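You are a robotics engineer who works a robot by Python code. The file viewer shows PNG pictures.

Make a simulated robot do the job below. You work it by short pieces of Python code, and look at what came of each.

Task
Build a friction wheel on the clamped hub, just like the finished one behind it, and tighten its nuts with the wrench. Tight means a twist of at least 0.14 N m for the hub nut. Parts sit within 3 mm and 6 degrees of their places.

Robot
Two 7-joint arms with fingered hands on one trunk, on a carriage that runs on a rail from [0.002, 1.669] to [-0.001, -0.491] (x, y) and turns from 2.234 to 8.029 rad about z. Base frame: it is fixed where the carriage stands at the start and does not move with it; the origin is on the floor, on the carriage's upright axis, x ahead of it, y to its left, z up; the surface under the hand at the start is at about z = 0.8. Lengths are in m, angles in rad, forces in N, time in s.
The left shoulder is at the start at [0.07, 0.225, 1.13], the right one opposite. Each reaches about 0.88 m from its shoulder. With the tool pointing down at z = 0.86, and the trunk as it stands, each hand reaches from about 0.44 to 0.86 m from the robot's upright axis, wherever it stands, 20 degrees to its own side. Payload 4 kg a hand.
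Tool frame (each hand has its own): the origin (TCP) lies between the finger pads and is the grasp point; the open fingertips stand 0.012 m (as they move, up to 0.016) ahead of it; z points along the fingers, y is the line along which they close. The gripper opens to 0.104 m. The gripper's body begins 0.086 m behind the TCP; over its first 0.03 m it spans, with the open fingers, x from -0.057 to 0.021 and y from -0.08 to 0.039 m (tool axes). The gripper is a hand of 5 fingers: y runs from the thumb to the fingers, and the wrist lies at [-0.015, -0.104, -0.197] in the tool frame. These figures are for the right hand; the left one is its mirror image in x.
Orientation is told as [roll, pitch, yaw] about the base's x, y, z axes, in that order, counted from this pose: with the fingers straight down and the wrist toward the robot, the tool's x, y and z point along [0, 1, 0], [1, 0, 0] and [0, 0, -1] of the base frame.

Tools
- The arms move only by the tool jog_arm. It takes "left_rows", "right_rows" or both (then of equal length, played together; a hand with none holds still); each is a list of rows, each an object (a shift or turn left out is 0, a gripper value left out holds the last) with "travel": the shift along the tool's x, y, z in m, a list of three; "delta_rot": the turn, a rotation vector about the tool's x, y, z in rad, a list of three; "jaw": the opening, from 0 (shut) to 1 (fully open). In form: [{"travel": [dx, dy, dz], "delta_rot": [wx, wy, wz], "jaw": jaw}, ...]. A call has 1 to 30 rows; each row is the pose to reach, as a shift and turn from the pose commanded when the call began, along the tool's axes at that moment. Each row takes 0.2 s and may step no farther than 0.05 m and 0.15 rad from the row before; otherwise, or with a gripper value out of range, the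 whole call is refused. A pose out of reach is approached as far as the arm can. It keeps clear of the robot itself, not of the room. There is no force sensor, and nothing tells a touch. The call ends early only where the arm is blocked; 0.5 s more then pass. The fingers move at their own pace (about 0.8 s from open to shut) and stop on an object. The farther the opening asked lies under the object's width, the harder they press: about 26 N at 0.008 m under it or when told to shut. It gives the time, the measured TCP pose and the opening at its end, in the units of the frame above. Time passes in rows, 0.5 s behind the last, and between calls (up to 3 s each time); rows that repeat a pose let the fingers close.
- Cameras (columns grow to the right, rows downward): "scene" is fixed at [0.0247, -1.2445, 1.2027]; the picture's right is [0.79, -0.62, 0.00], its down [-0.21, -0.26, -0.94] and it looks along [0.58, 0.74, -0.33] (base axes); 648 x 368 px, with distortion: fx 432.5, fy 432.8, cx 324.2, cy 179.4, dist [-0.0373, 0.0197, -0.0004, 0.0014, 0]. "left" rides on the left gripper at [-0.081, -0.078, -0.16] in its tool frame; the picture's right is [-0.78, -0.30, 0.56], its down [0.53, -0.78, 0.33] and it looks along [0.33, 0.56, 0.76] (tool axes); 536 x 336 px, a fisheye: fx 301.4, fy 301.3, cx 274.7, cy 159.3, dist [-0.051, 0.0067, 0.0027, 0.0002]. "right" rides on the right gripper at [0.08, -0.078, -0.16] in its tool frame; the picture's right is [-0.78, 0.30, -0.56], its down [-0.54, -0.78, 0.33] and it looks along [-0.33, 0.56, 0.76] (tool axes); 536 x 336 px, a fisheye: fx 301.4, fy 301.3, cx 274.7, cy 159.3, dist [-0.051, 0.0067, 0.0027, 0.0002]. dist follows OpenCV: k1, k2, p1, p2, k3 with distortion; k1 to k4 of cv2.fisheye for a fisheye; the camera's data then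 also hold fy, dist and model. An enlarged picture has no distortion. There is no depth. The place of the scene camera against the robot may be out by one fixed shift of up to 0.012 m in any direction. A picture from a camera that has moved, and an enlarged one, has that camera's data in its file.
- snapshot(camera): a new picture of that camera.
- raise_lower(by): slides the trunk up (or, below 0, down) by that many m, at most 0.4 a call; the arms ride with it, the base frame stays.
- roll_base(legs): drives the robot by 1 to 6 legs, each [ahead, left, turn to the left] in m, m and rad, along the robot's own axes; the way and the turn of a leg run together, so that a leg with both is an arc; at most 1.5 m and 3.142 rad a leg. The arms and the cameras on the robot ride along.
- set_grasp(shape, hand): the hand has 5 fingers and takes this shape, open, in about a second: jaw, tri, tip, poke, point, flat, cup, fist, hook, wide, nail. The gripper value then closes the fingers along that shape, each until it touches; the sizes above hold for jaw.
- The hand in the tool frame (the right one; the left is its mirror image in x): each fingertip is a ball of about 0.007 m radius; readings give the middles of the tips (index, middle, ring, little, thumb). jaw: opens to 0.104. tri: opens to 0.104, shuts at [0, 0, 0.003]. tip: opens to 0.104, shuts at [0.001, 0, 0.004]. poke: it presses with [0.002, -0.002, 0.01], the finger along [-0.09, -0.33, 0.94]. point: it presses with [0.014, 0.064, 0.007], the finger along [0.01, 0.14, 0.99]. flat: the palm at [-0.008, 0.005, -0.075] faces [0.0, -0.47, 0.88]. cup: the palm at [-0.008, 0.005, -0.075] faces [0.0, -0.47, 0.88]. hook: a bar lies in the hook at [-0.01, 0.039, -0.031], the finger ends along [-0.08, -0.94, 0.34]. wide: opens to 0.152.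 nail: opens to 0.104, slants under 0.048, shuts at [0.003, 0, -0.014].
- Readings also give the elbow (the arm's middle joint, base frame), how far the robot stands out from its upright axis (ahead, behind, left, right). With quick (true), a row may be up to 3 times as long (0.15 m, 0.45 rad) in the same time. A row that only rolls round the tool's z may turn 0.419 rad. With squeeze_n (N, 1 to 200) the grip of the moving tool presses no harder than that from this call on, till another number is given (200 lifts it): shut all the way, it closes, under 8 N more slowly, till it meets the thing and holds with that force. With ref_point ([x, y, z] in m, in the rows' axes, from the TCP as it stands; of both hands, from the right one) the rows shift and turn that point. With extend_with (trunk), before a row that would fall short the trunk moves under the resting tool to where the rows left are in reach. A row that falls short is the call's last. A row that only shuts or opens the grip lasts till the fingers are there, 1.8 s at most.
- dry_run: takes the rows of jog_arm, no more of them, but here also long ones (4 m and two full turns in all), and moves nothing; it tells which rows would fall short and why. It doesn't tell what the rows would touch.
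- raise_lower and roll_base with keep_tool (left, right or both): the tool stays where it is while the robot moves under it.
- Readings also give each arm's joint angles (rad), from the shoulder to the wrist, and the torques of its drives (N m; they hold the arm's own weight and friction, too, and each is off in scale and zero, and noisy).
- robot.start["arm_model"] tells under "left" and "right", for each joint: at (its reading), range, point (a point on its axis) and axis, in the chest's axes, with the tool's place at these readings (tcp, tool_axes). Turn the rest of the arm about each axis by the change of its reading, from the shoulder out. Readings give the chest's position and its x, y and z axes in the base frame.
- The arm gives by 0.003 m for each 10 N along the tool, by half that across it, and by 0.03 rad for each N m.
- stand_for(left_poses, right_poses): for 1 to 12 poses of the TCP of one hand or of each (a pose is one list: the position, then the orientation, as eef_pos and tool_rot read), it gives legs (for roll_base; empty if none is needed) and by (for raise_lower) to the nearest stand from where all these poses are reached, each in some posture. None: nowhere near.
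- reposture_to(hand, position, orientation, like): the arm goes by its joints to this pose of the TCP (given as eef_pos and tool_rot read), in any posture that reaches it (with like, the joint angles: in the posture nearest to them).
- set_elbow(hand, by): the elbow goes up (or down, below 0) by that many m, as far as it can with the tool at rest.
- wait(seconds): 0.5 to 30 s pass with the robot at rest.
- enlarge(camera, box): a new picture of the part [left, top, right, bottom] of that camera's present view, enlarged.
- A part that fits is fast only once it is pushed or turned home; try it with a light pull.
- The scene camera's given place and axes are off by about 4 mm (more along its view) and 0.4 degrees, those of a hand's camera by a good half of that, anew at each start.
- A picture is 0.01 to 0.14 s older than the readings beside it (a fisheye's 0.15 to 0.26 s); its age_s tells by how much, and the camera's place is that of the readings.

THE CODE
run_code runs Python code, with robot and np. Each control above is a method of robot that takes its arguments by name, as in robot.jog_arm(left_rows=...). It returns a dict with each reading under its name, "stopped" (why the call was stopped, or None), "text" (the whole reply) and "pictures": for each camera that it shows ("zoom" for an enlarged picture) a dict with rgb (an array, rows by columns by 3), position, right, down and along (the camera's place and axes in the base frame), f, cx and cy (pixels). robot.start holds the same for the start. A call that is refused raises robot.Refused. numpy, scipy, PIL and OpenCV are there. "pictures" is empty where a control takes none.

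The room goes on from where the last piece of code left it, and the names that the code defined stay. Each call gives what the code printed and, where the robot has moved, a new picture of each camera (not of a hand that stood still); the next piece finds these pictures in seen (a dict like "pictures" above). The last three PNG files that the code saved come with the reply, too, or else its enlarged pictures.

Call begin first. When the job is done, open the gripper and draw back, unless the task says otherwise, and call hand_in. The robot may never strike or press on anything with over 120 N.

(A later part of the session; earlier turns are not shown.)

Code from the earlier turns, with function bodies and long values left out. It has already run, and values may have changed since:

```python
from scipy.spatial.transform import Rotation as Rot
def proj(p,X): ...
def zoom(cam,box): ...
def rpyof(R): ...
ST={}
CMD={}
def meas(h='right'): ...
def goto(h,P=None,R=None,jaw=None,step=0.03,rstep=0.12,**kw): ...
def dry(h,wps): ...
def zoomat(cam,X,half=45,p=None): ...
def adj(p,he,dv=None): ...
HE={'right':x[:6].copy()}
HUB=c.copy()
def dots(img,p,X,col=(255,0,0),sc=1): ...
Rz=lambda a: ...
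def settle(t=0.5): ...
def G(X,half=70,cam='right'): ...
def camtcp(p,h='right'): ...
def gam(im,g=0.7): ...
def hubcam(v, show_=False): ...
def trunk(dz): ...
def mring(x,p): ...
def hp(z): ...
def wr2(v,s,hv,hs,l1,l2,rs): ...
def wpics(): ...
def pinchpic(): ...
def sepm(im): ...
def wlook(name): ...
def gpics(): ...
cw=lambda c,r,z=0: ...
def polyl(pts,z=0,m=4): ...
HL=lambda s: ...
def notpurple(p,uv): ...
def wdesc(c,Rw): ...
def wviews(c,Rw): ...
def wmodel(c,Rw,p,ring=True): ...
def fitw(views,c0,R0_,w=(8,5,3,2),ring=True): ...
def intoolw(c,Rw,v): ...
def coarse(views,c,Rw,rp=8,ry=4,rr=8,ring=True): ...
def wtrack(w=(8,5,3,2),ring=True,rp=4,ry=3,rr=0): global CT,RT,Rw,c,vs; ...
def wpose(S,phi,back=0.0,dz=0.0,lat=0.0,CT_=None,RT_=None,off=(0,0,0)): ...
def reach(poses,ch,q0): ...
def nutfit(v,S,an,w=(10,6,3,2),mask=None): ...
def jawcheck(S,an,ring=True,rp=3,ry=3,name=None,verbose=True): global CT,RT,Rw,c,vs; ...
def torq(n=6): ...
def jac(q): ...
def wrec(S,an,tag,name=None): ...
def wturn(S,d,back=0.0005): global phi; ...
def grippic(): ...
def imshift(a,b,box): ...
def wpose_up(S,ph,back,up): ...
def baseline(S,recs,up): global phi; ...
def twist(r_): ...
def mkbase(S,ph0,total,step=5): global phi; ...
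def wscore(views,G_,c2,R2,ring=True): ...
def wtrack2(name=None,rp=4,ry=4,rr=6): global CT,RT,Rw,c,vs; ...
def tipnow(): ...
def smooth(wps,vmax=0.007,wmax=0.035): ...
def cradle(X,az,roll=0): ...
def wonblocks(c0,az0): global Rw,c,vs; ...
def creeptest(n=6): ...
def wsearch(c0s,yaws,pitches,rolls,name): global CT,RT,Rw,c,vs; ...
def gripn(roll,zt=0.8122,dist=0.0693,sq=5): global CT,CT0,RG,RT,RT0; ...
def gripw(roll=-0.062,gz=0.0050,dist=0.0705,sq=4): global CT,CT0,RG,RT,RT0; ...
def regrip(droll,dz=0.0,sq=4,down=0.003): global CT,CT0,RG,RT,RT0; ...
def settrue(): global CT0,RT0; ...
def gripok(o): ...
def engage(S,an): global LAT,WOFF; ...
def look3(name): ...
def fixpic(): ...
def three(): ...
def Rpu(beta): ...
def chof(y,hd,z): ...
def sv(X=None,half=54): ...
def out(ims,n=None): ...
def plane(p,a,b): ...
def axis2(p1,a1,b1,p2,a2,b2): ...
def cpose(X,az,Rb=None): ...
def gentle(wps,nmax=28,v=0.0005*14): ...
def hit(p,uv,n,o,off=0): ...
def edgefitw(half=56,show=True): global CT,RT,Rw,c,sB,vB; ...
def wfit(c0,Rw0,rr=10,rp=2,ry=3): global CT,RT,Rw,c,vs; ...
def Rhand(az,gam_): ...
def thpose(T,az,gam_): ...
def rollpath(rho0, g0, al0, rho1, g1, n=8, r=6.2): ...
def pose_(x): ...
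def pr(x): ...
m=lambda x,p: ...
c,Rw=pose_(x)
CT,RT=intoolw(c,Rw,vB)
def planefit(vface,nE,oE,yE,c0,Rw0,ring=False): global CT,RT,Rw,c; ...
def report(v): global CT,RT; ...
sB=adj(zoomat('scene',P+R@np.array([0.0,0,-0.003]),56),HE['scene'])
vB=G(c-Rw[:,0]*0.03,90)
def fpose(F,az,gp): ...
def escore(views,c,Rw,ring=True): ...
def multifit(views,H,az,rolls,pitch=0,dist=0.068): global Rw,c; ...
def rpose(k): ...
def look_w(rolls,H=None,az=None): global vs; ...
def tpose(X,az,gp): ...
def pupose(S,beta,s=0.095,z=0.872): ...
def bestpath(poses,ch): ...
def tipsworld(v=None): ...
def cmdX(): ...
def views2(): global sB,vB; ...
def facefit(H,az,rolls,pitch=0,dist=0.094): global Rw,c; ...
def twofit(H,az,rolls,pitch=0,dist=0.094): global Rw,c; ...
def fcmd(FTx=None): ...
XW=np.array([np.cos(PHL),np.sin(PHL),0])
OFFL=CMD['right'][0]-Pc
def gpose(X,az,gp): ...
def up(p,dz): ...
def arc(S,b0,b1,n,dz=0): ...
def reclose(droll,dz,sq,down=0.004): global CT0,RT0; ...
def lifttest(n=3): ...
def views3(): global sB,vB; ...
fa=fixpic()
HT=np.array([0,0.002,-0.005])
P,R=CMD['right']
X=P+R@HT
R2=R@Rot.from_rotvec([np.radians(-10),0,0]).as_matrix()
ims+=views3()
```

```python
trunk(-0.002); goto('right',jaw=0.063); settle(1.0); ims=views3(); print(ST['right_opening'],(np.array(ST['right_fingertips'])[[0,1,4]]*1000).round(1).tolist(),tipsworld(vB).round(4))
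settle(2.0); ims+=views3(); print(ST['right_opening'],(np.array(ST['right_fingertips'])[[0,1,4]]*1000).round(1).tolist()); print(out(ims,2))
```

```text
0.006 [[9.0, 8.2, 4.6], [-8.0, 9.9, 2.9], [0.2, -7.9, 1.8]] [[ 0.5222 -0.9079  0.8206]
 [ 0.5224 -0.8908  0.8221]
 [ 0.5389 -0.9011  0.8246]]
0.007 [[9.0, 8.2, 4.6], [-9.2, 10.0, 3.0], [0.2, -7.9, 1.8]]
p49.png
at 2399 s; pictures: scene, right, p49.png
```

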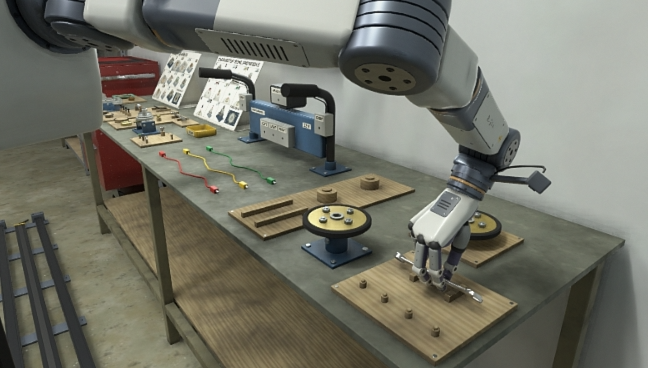

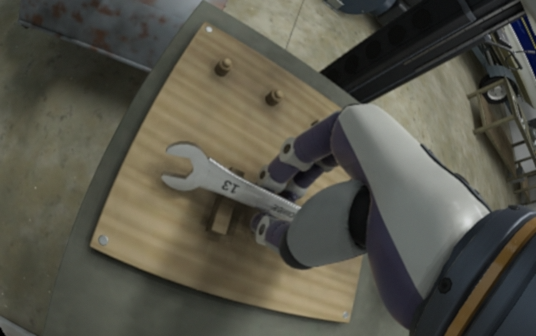

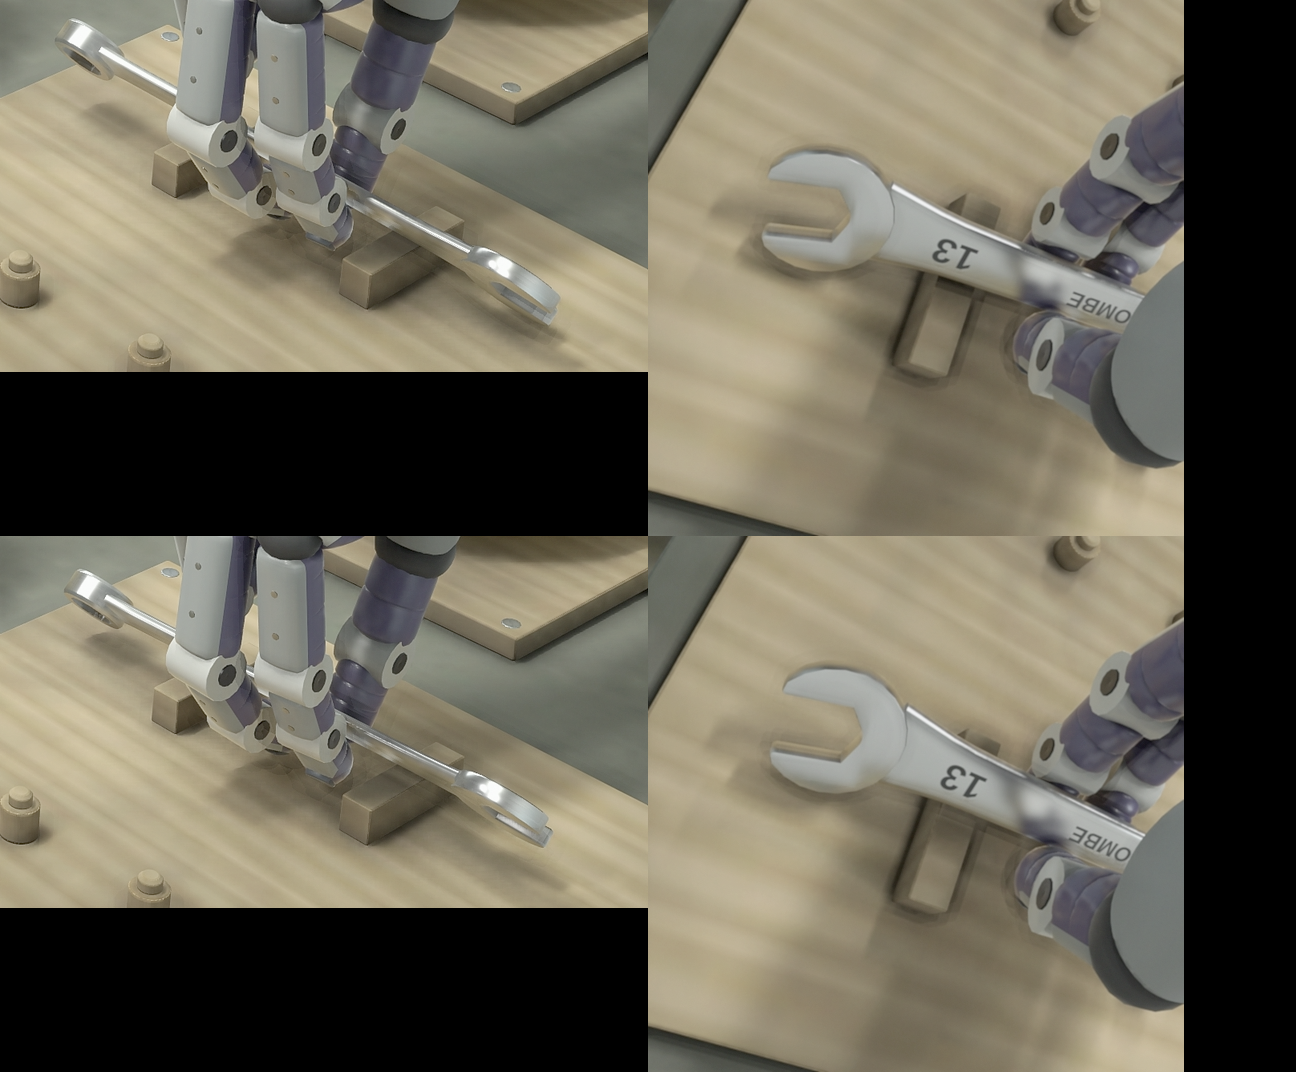

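```python
goto('right',jaw=0.0,squeeze_n=6); settle(3.0); ims=views3(); print(ST['right_opening'])
trunk(0.005); P,R=CMD['right']; X=P+R@HT; R2=R@Rot.from_rotvec([np.radians(10),0,0]).as_matrix(); gentle([(X-R2@HT,R2)]); settle(4.0); fa=fixpic(); print(ST['right_opening']); settle(1.3); ims+=views3(); print(ST['right_opening'])
print(out(ims+[gam(fa),gam(fixpic())],2))
```

```text
0.0008
0.0004
0.0004
p50.png
at 2412 s; pictures: scene, right, left, p50.png
```

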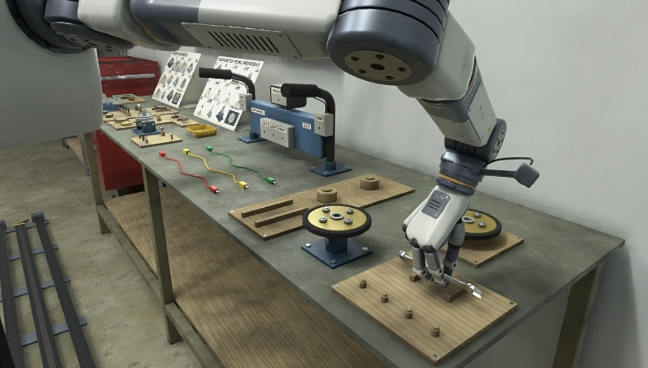

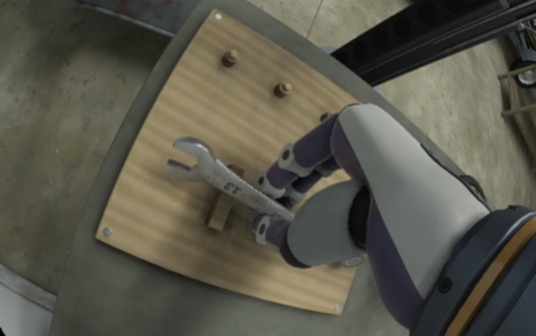

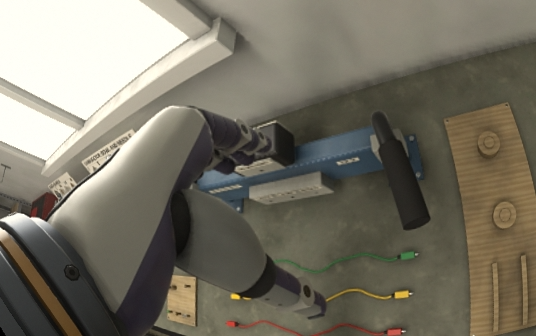

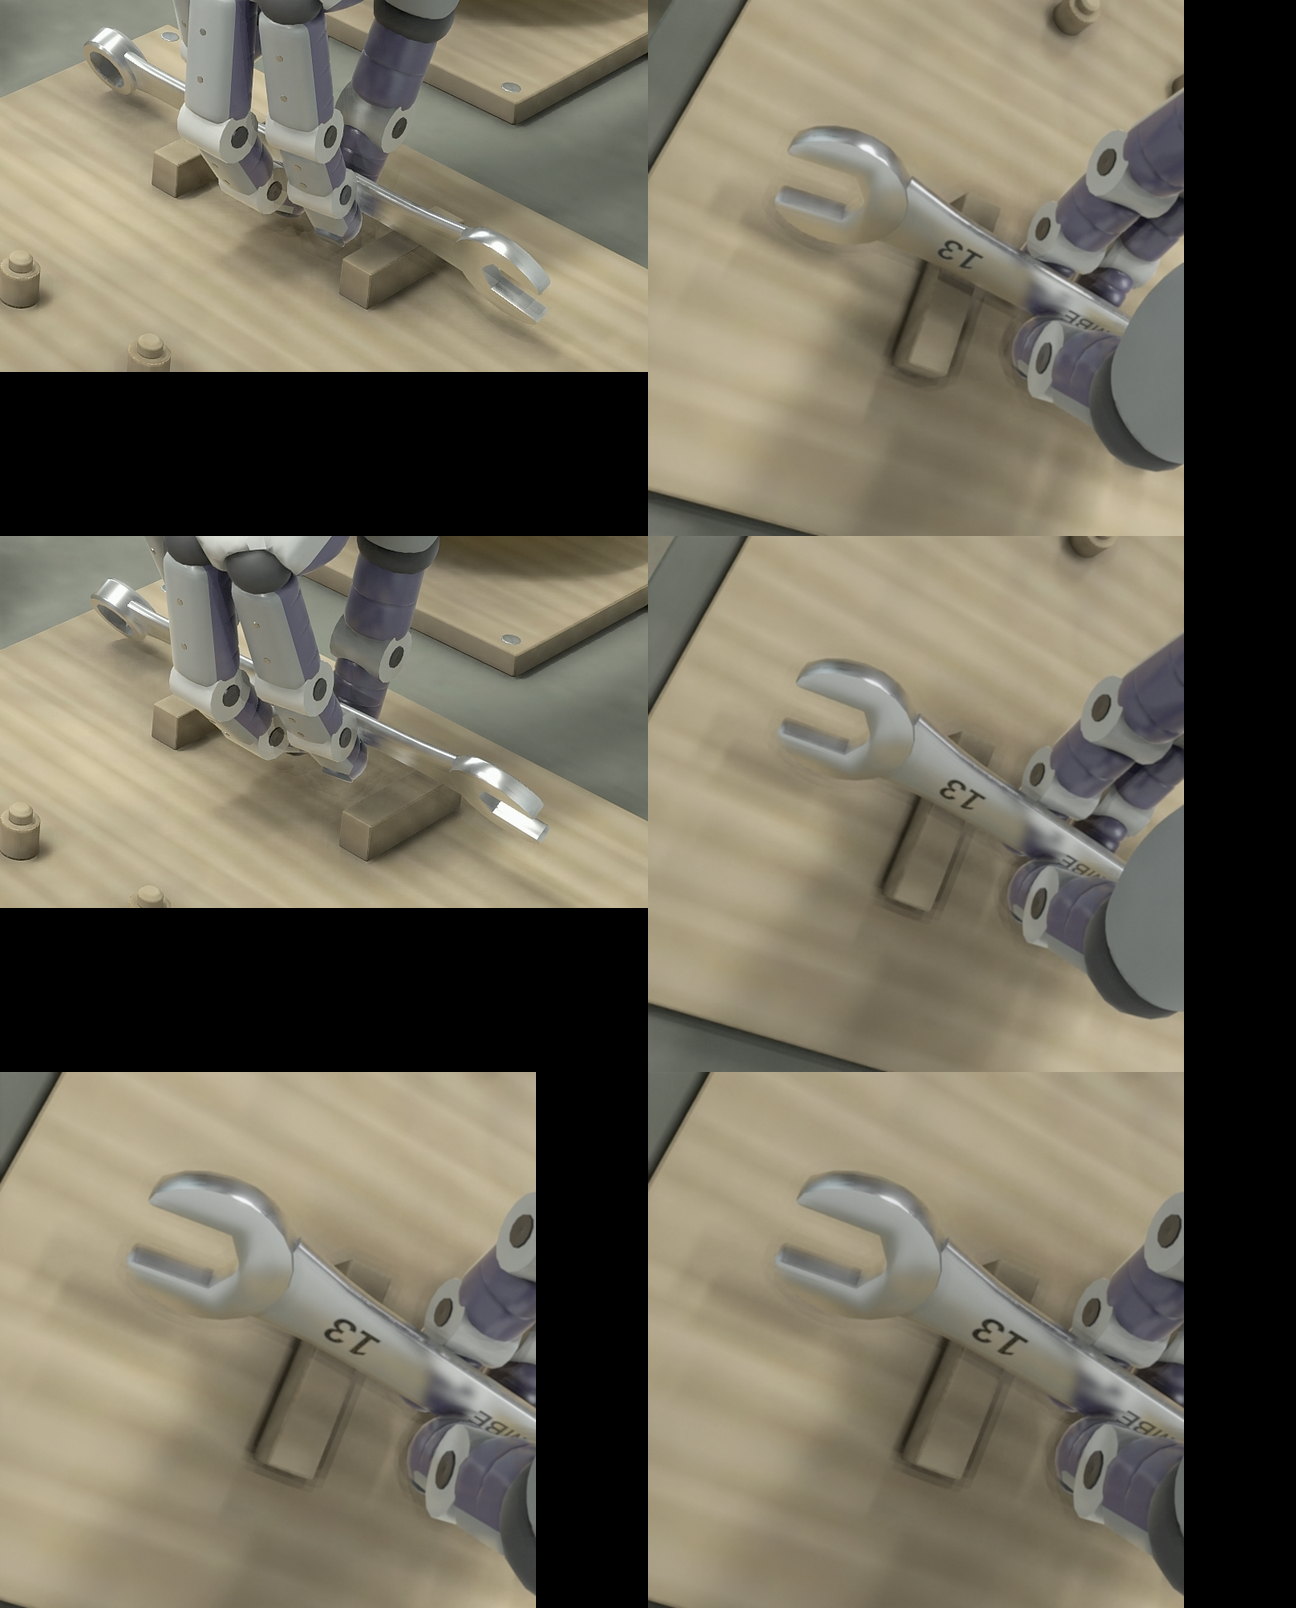

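```python
print((np.array(ST['right_fingertips'])[[0,1,4]]*1000).round(1).tolist())
fa=fixpic(); trunk(0.005); settle(1.0); ims=views3(); print(out(ims+[gam(fa),gam(fixpic()),gam(zoom('right',[215,150,315,250])['rgb'])],3))
```

```text
[[8.7, 5.0, 4.0], [-9.2, 6.9, 4.6], [-0.8, -8.1, 2.3]]
p51.png
at 2414 s; pictures: scene, right, left, p51.png
```

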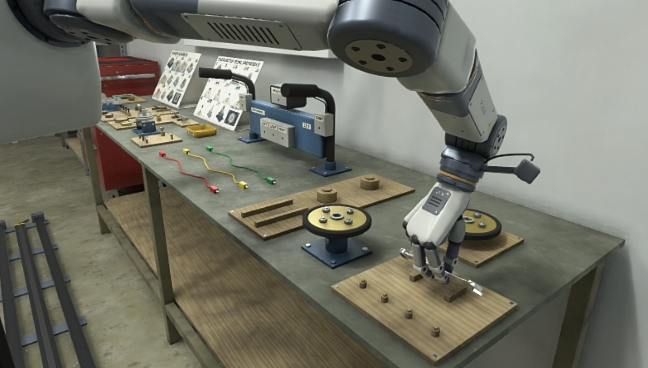

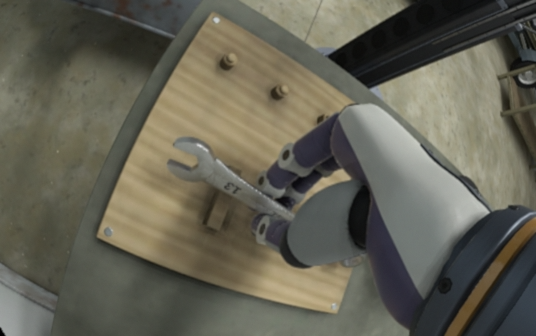

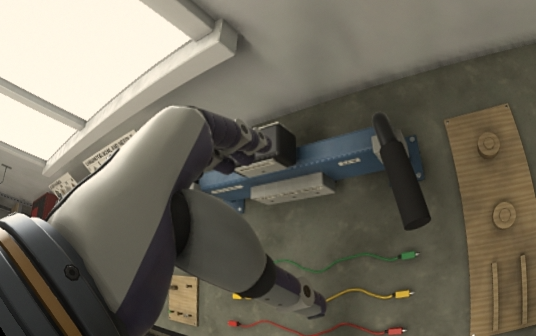

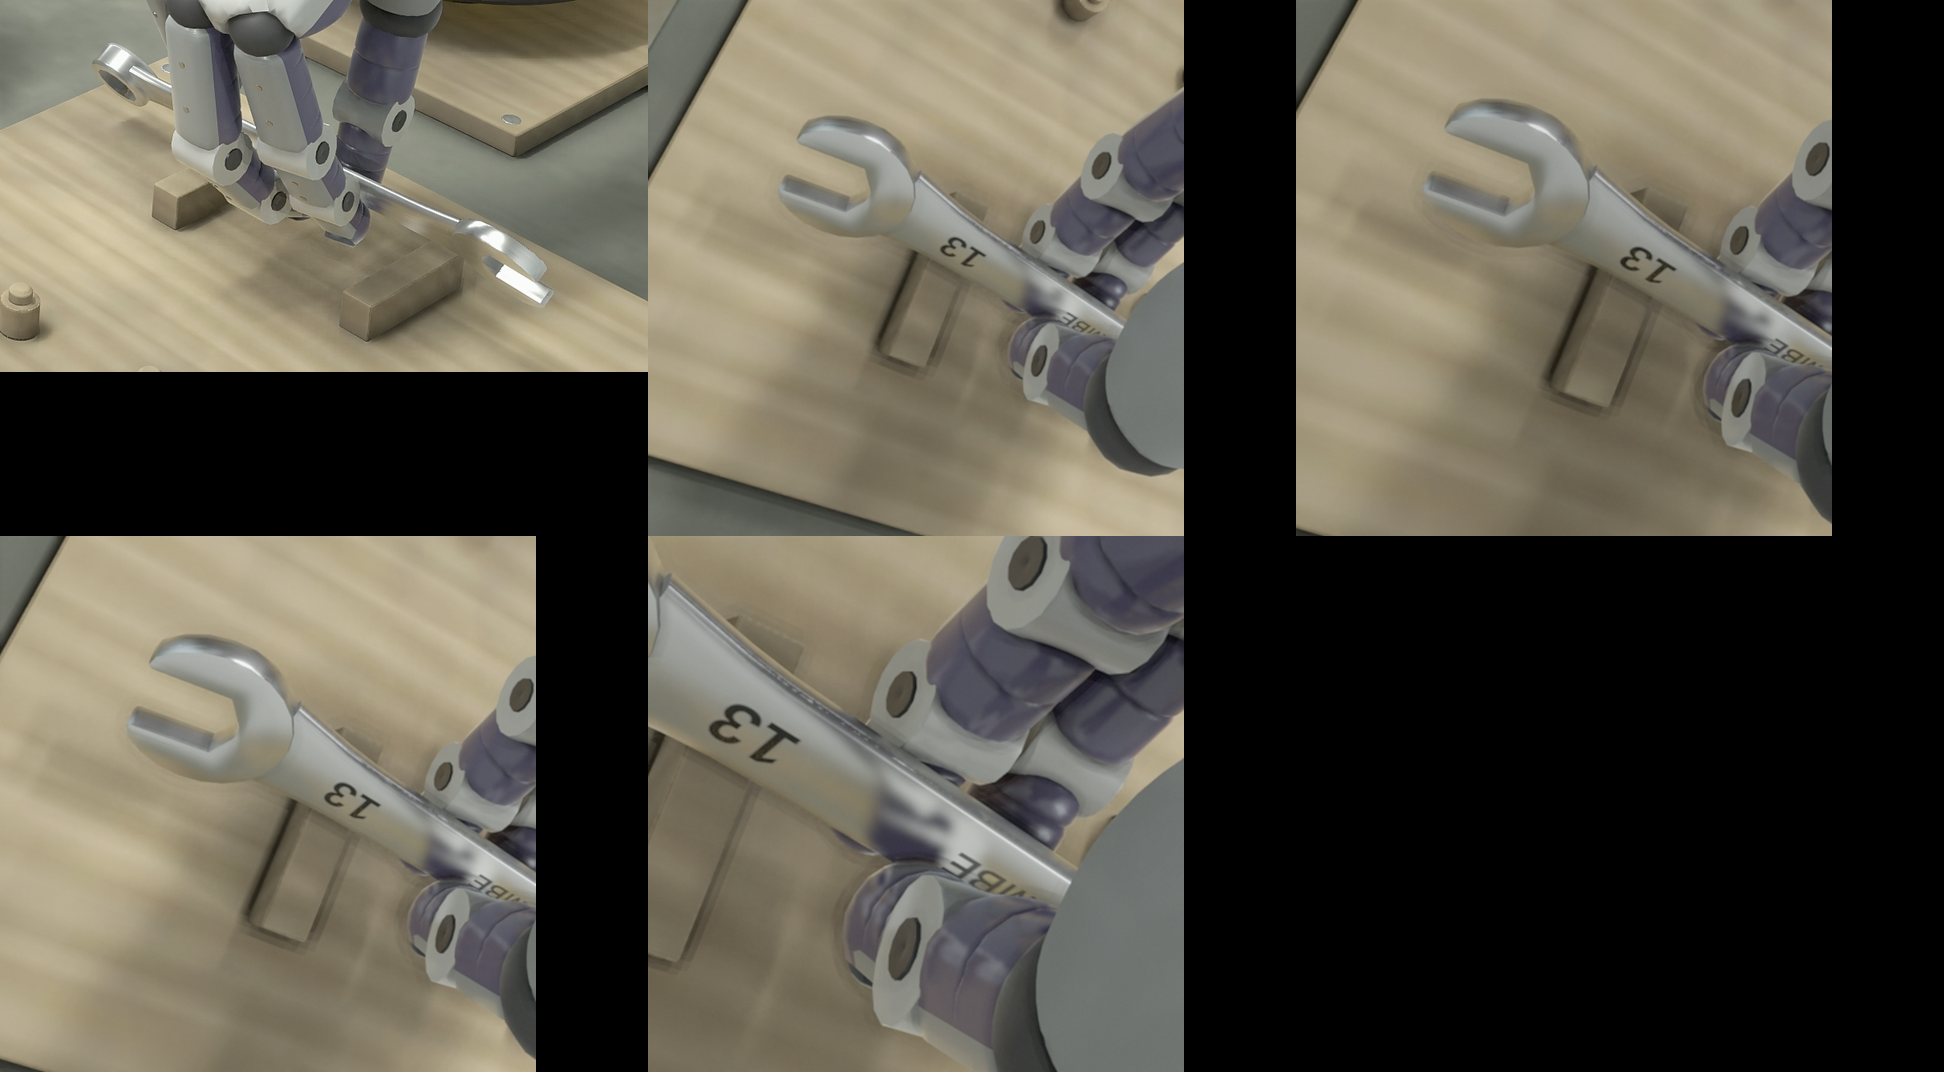

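```python
nE,oE=plane(sB,(140,71),(440,213))
res=[]
for p_ in (4,10):
    for a_ in (258,266):
        R0_=Rz(np.radians(a_))@Rot.from_rotvec([0,-np.radians(p_),0]).as_matrix()@Rot.from_rotvec([np.radians(-65),0,0]).as_matrix(); P,R=camtcp(vB); c0=P+R@np.array([0,0,-0.005])-R0_@np.array([-0.067,-0.0026,-0.003])
        c0,R0_=coarse([vB],c0,R0_,5,5,6,False); x,r_,im=planefit(vB,nE,oE,-0.0066,c0,R0_)
        ringuv=proj(sB,(c+Rw@np.array([-0.1522,-0.0022,-0.0075]))[None])[0]; res.append((escore([vB],c,Rw)[0],c.copy(),Rw.copy(),im)); print(round(res[-1][0],2),wdesc(c,Rw),ringuv.round())
s_,c,Rw,im=max(res,key=lambda t:t[0]); report(vB); print(out([im,dots(gam(sB['rgb']),sB,wmodel(c,Rw,sB)[0])]))
```

```text
4.01 c [ 0.5251 -0.9654  0.8475] yaw -97.3 pitch(head up) 7.1 roll(+Y up) -64.9 [126.  86.]
4.4 c [ 0.5274 -0.9647  0.8477] yaw -96.4 pitch(head up) 6.6 roll(+Y up) -54.2 [125.  84.]
4.01 c [ 0.5251 -0.9654  0.8475] yaw -97.3 pitch(head up) 7.1 roll(+Y up) -65.0 [126.  86.]
4.39 c [ 0.5274 -0.9647  0.8477] yaw -96.4 pitch(head up) 6.6 roll(+Y up) -54.3 [125.  84.]
c [ 0.5274 -0.9647  0.8477] yaw -96.4 pitch(head up) 6.6 roll(+Y up) -54.2 handle [ 0.531  -0.8971  0.8403] 
 tips in wrench [[-57.0, 6.1, -8.6], [-74.9, 4.4, -9.3], [-65.8, 8.4, 4.9]] 0.0003
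p52.png
at 2414 s; pictures: p52.png
```

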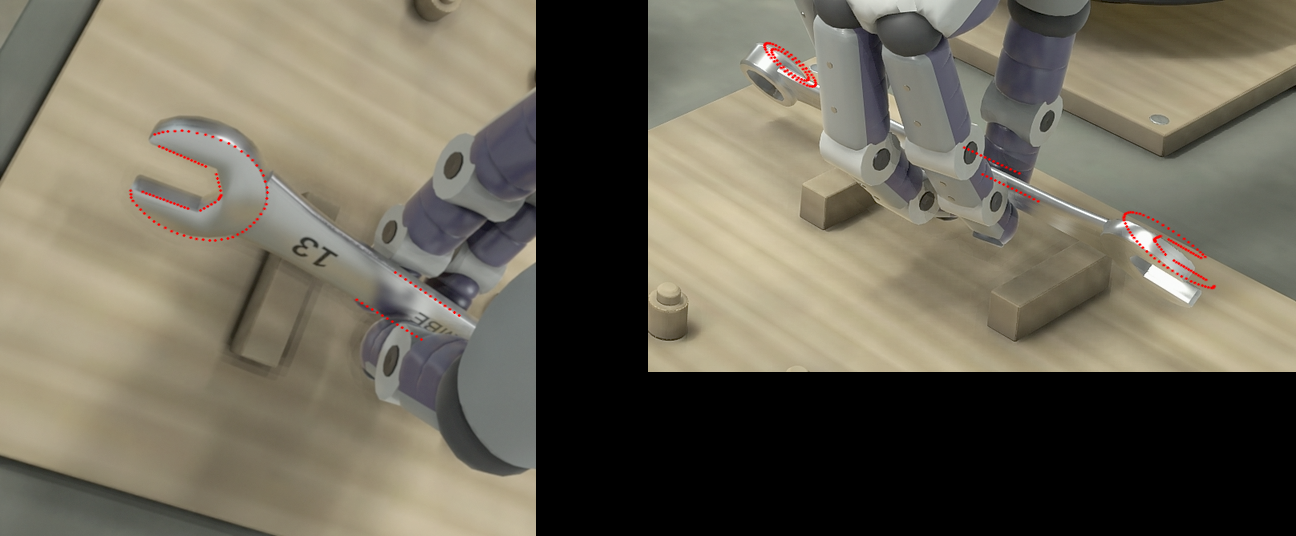

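```python
P,R=CMD['right']; HT=np.array([0,0.001,-0.006]); X=P+R@HT; azw=263.6; ax=np.array([np.cos(np.radians(azw)),np.sin(np.radians(azw)),0]); side=np.array([-ax[1],ax[0],0])
Rcar=Rot.from_rotvec(side*np.radians(4)).as_matrix()@R; az0=azw; print((Rcar@RT)[:,0])
fa=fixpic(); gentle([cpose(X+[0,0,0.002],azw)]); settle(); fb=fixpic(); dd=np.abs(fa.astype(float)-fb.astype(float))[100:330,120:430].mean(); print(dd)
XH=HUB+XW*0.002+OFFL*[1,1,0]
wps=[cpose([X[0],X[1],0.90],azw),cpose([X[0]-0.005,X[1]+0.04,0.922],258),cpose([XH[0],XH[1],0.922],225),cpose([XH[0],XH[1],0.907],225)]
print(dry('right',wps).split('\n')[0]); print(out([gam(fa),gam(fb)]))
```

```text
[-0.1111 -0.9928  0.0438]
11.832879850397381
every row is in reach
p53.png
at 2417 s; pictures: scene, right, p53.png
```

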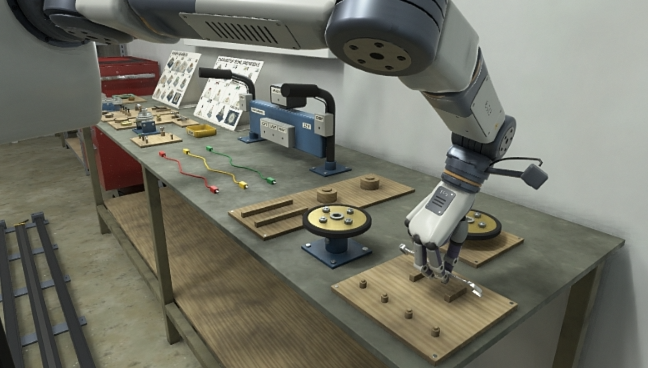

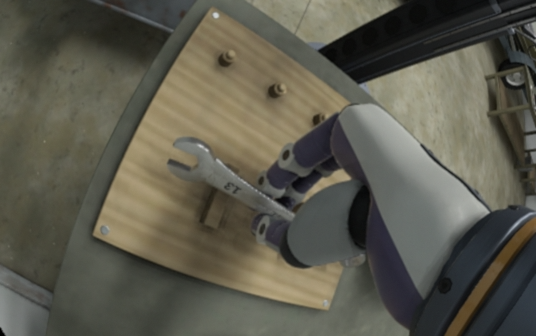

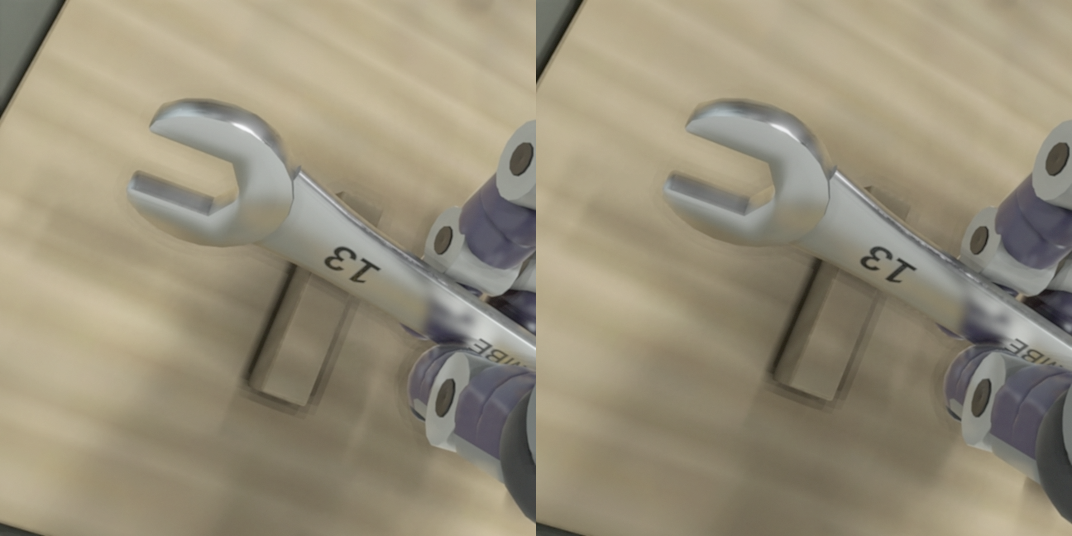

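```python
gentle(wps); settle()
P,R=meas(); v=G(HUB,110); s=adj(zoomat('scene',HUB+[0,0,0.01],62),HE['scene']); q=hubcam(v); print(camtcp(q)[0],P,CMD['right'][0],ST['right_opening']); print(out([gam(v['rgb']),gam(s['rgb']),gam(fixpic())]))
```

```text
[ 0.4885 -0.6936  0.8998] [ 0.4896 -0.6955  0.8997] [ 0.4933 -0.6933  0.9014] 0.0002
p54.png
at 2433 s; pictures: scene, right, p54.png
```

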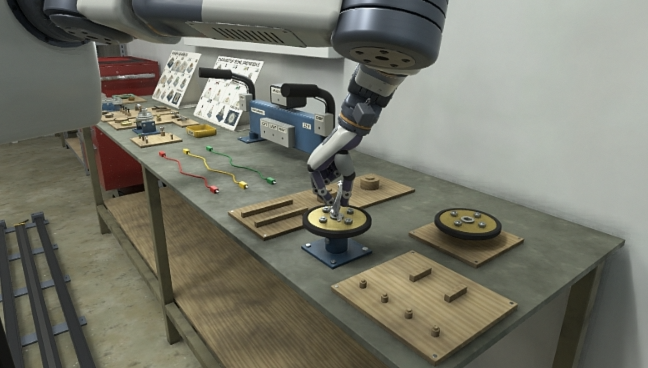

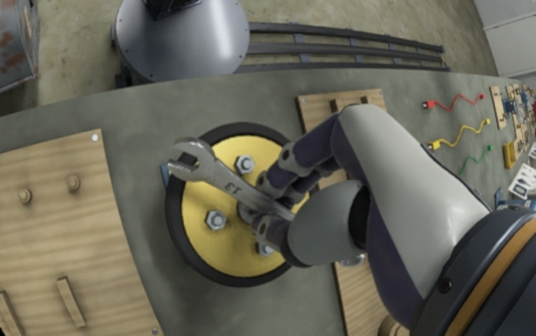

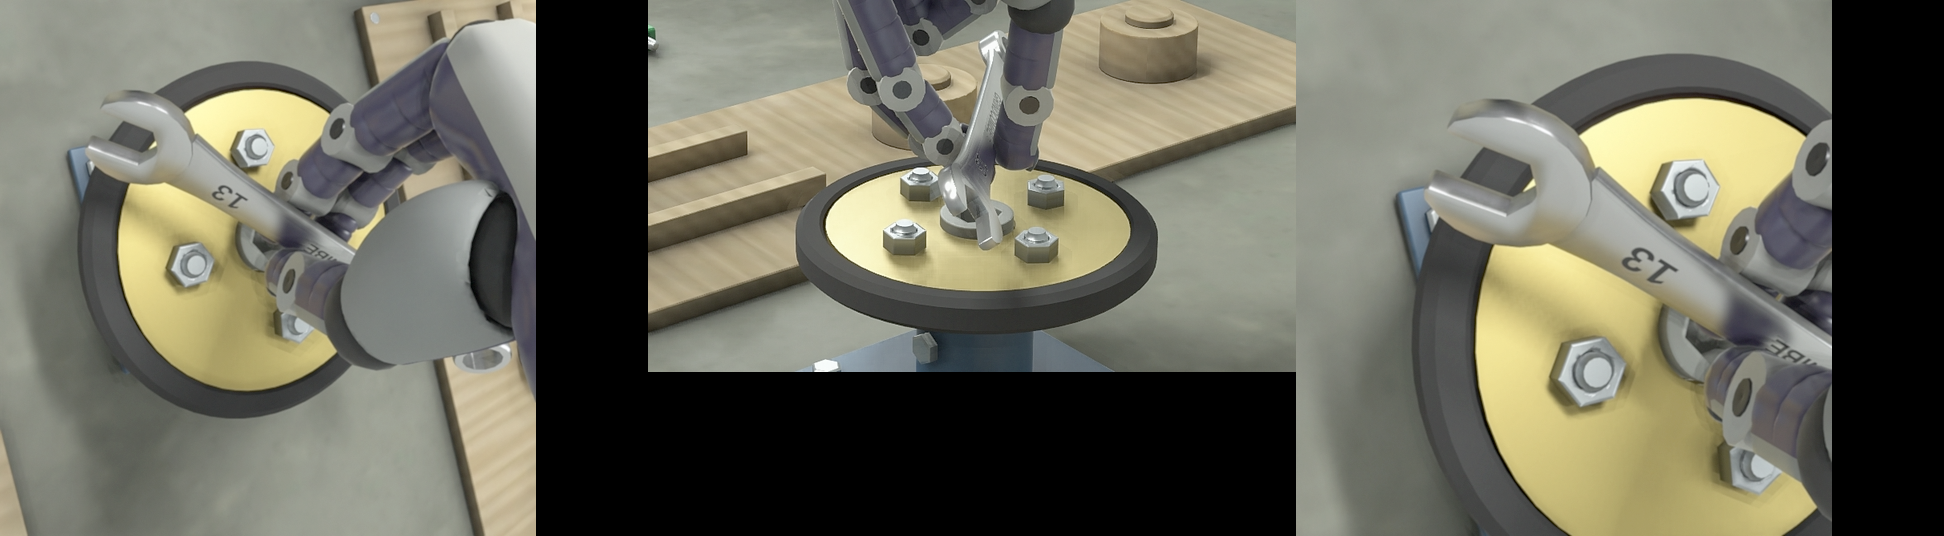

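```python
P,R=CMD['right']; X=P+R@HT; R2=R@Rot.from_rotvec([np.radians(-11),0,0]).as_matrix(); print(rpyof(R2))
gentle([(X+[0,0,-0.008]-R2@HT,R2)]); settle()
def wheelviews():
    global v,s,q
    v=G(HUB,110); s=adj(zoomat('scene',HUB+[0,0,0.01],62),HE['scene']); q=hubcam(v); return [gam(v['rgb']),gam(s['rgb'])]
ims=wheelviews(); Pc=camtcp(q)[0]; print(Pc,meas()[0]); z=(Pc[2]+meas()[0][2])/2
trunk(0.8855-z); settle(); ims+=wheelviews(); print(camtcp(q)[0],meas()[0]); print(out(ims,2))
```

```text
[-0.0699  0.0518  2.3457]
[ 0.4884 -0.6932  0.8926] [ 0.4901 -0.6962  0.8931]
[ 0.4881 -0.6929  0.8865] [ 0.4886 -0.6948  0.8871]
p55.png
at 2437 s; pictures: scene, right, left, p55.png
```

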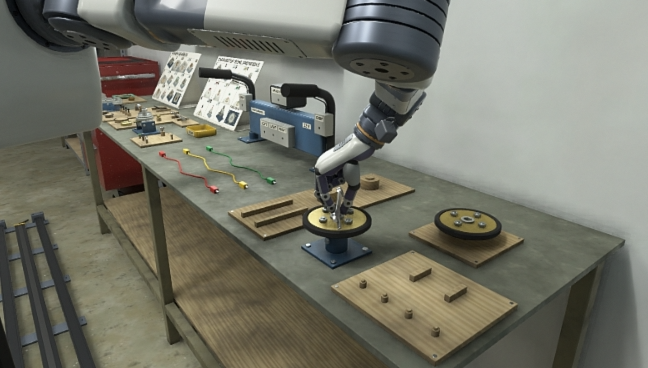

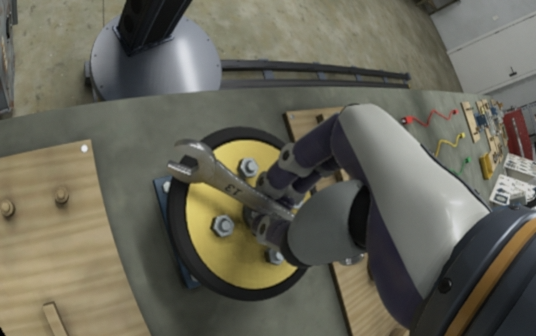

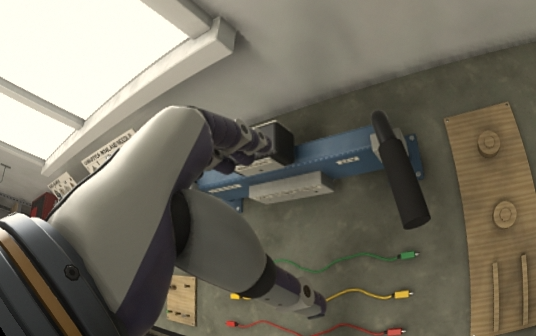

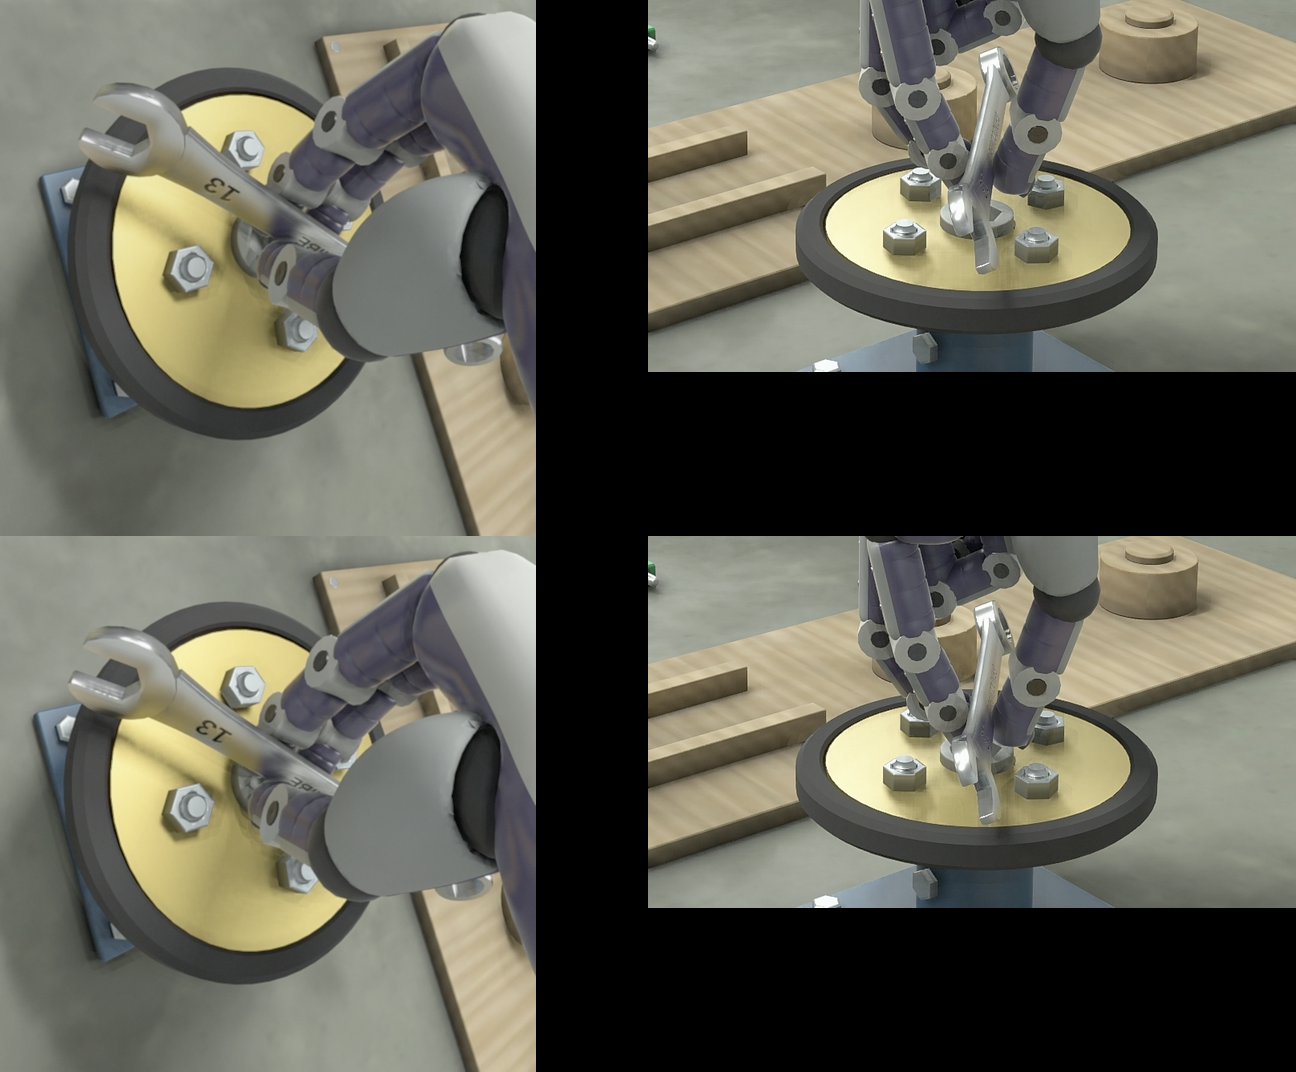

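```python
P,R=CMD['right']; R2=R@Rot.from_rotvec([np.radians(5),0,0]).as_matrix(); piv=np.array([0,0.006,0.004]); gentle([(P+R@piv-R2@piv,R2)]); trunk(-0.0012)
goto('right',jaw=0.06,squeeze_n=200); settle(1.5); ims=wheelviews(); print(camtcp(q)[0],meas()[0],ST['right_opening'],(np.array(ST['right_fingertips'])[[0,1,4]]*1000).round(1).tolist()); print(out(ims,2))
```

```text
[ 0.4877 -0.6935  0.8862] [ 0.4882 -0.6963  0.8866] 0.0076 [[7.6, 5.6, 2.8], [-7.5, 8.1, 3.6], [0.0, -11.1, 1.9]]
p56.png
at 2442 s; pictures: scene, right, p56.png
```

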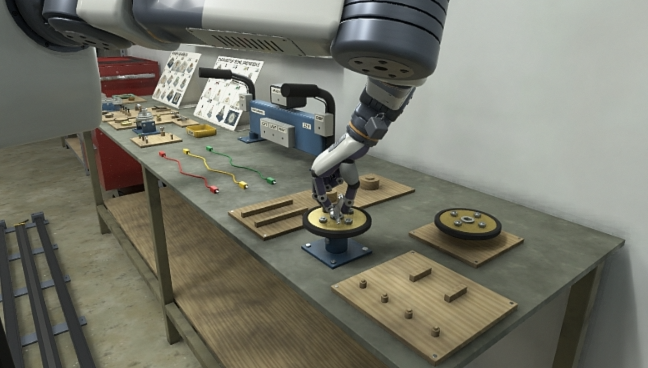

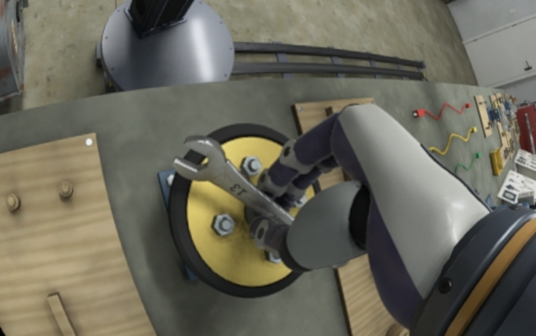

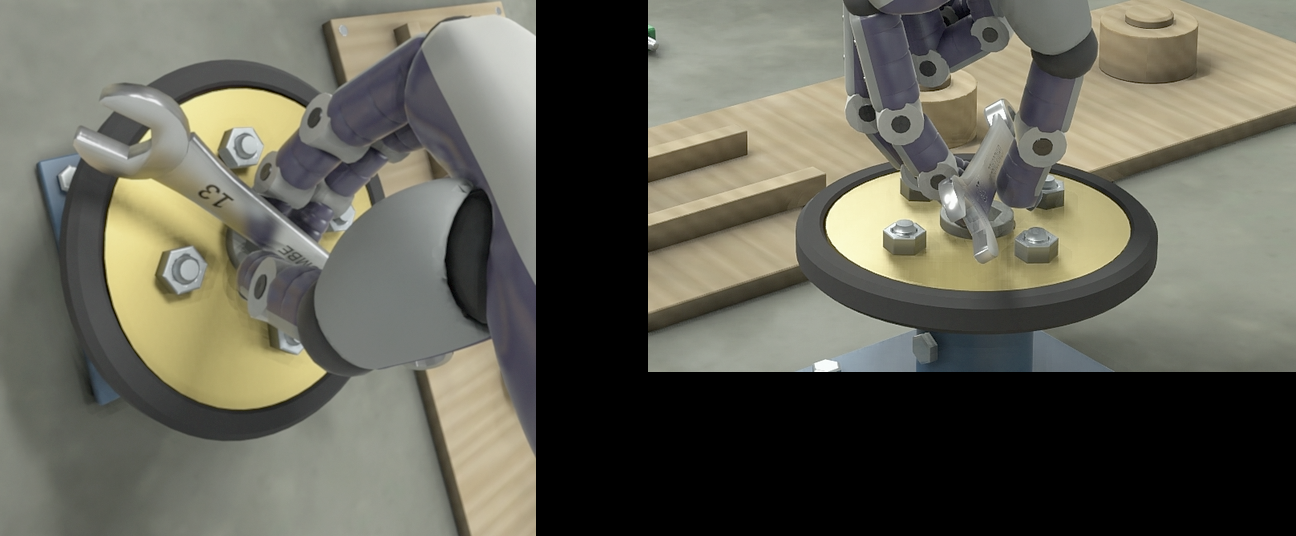

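```python
ims=[]
for j in (0.095,0.13):
    goto('right',jaw=j); settle(1.0); ims+=wheelviews(); print(ST['right_opening'],(np.array(ST['right_fingertips'])[[0,1,4]]*1000).round(1).tolist())
print(out(ims,2))
```

```text
0.0082 [[8.9, 9.5, 2.5], [-8.8, 10.0, 4.7], [-1.2, -10.1, 2.3]]
0.0119 [[8.2, 10.4, 4.2], [-9.3, 12.5, 3.7], [-1.0, -11.5, 2.3]]
p57.png
at 2446 s; pictures: scene, right, p57.png
```

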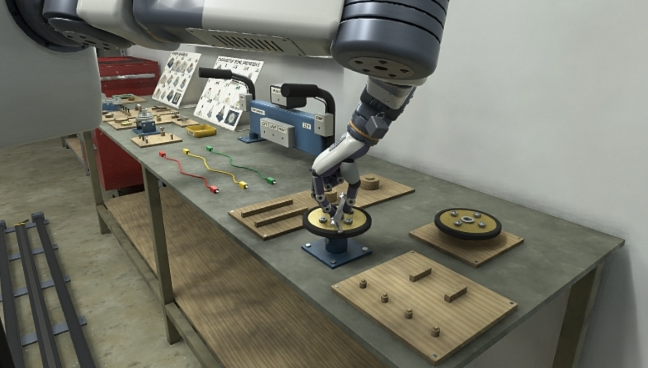

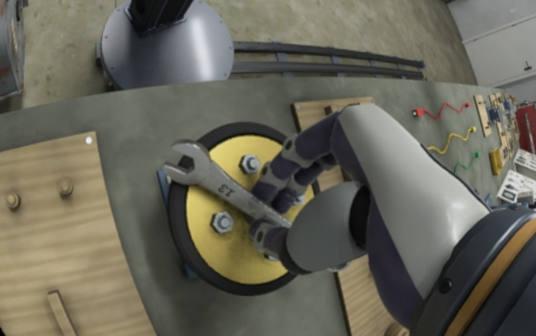

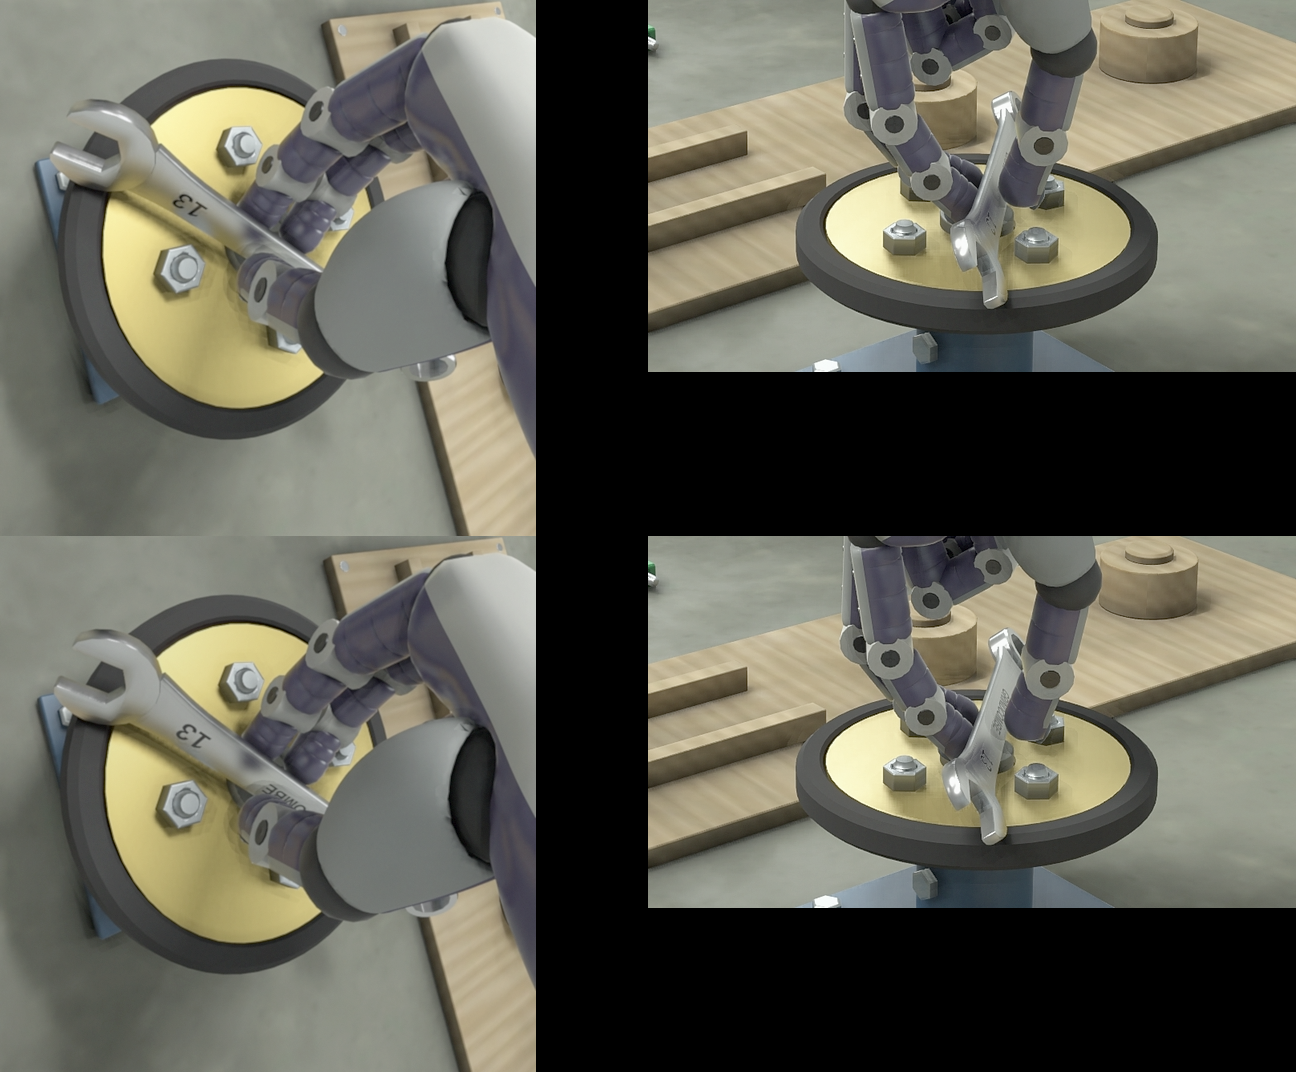

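```python
ims=[]
goto('right',jaw=0.17); settle(1.0); ims+=wheelviews(); print(ST['right_opening'])
goto('right',jaw=0.22); settle(1.0); ims+=wheelviews(); print(ST['right_opening'],(np.array(ST['right_fingertips'])[[0,1,4]]*1000).round(1).tolist())
print(out(ims,2))
```

```text
0.0171
0.0215 [[9.3, 17.8, 4.1], [-9.7, 18.0, 3.7], [0.3, -19.4, 2.8]]
p58.png
at 2450 s; pictures: scene, right, p58.png
```

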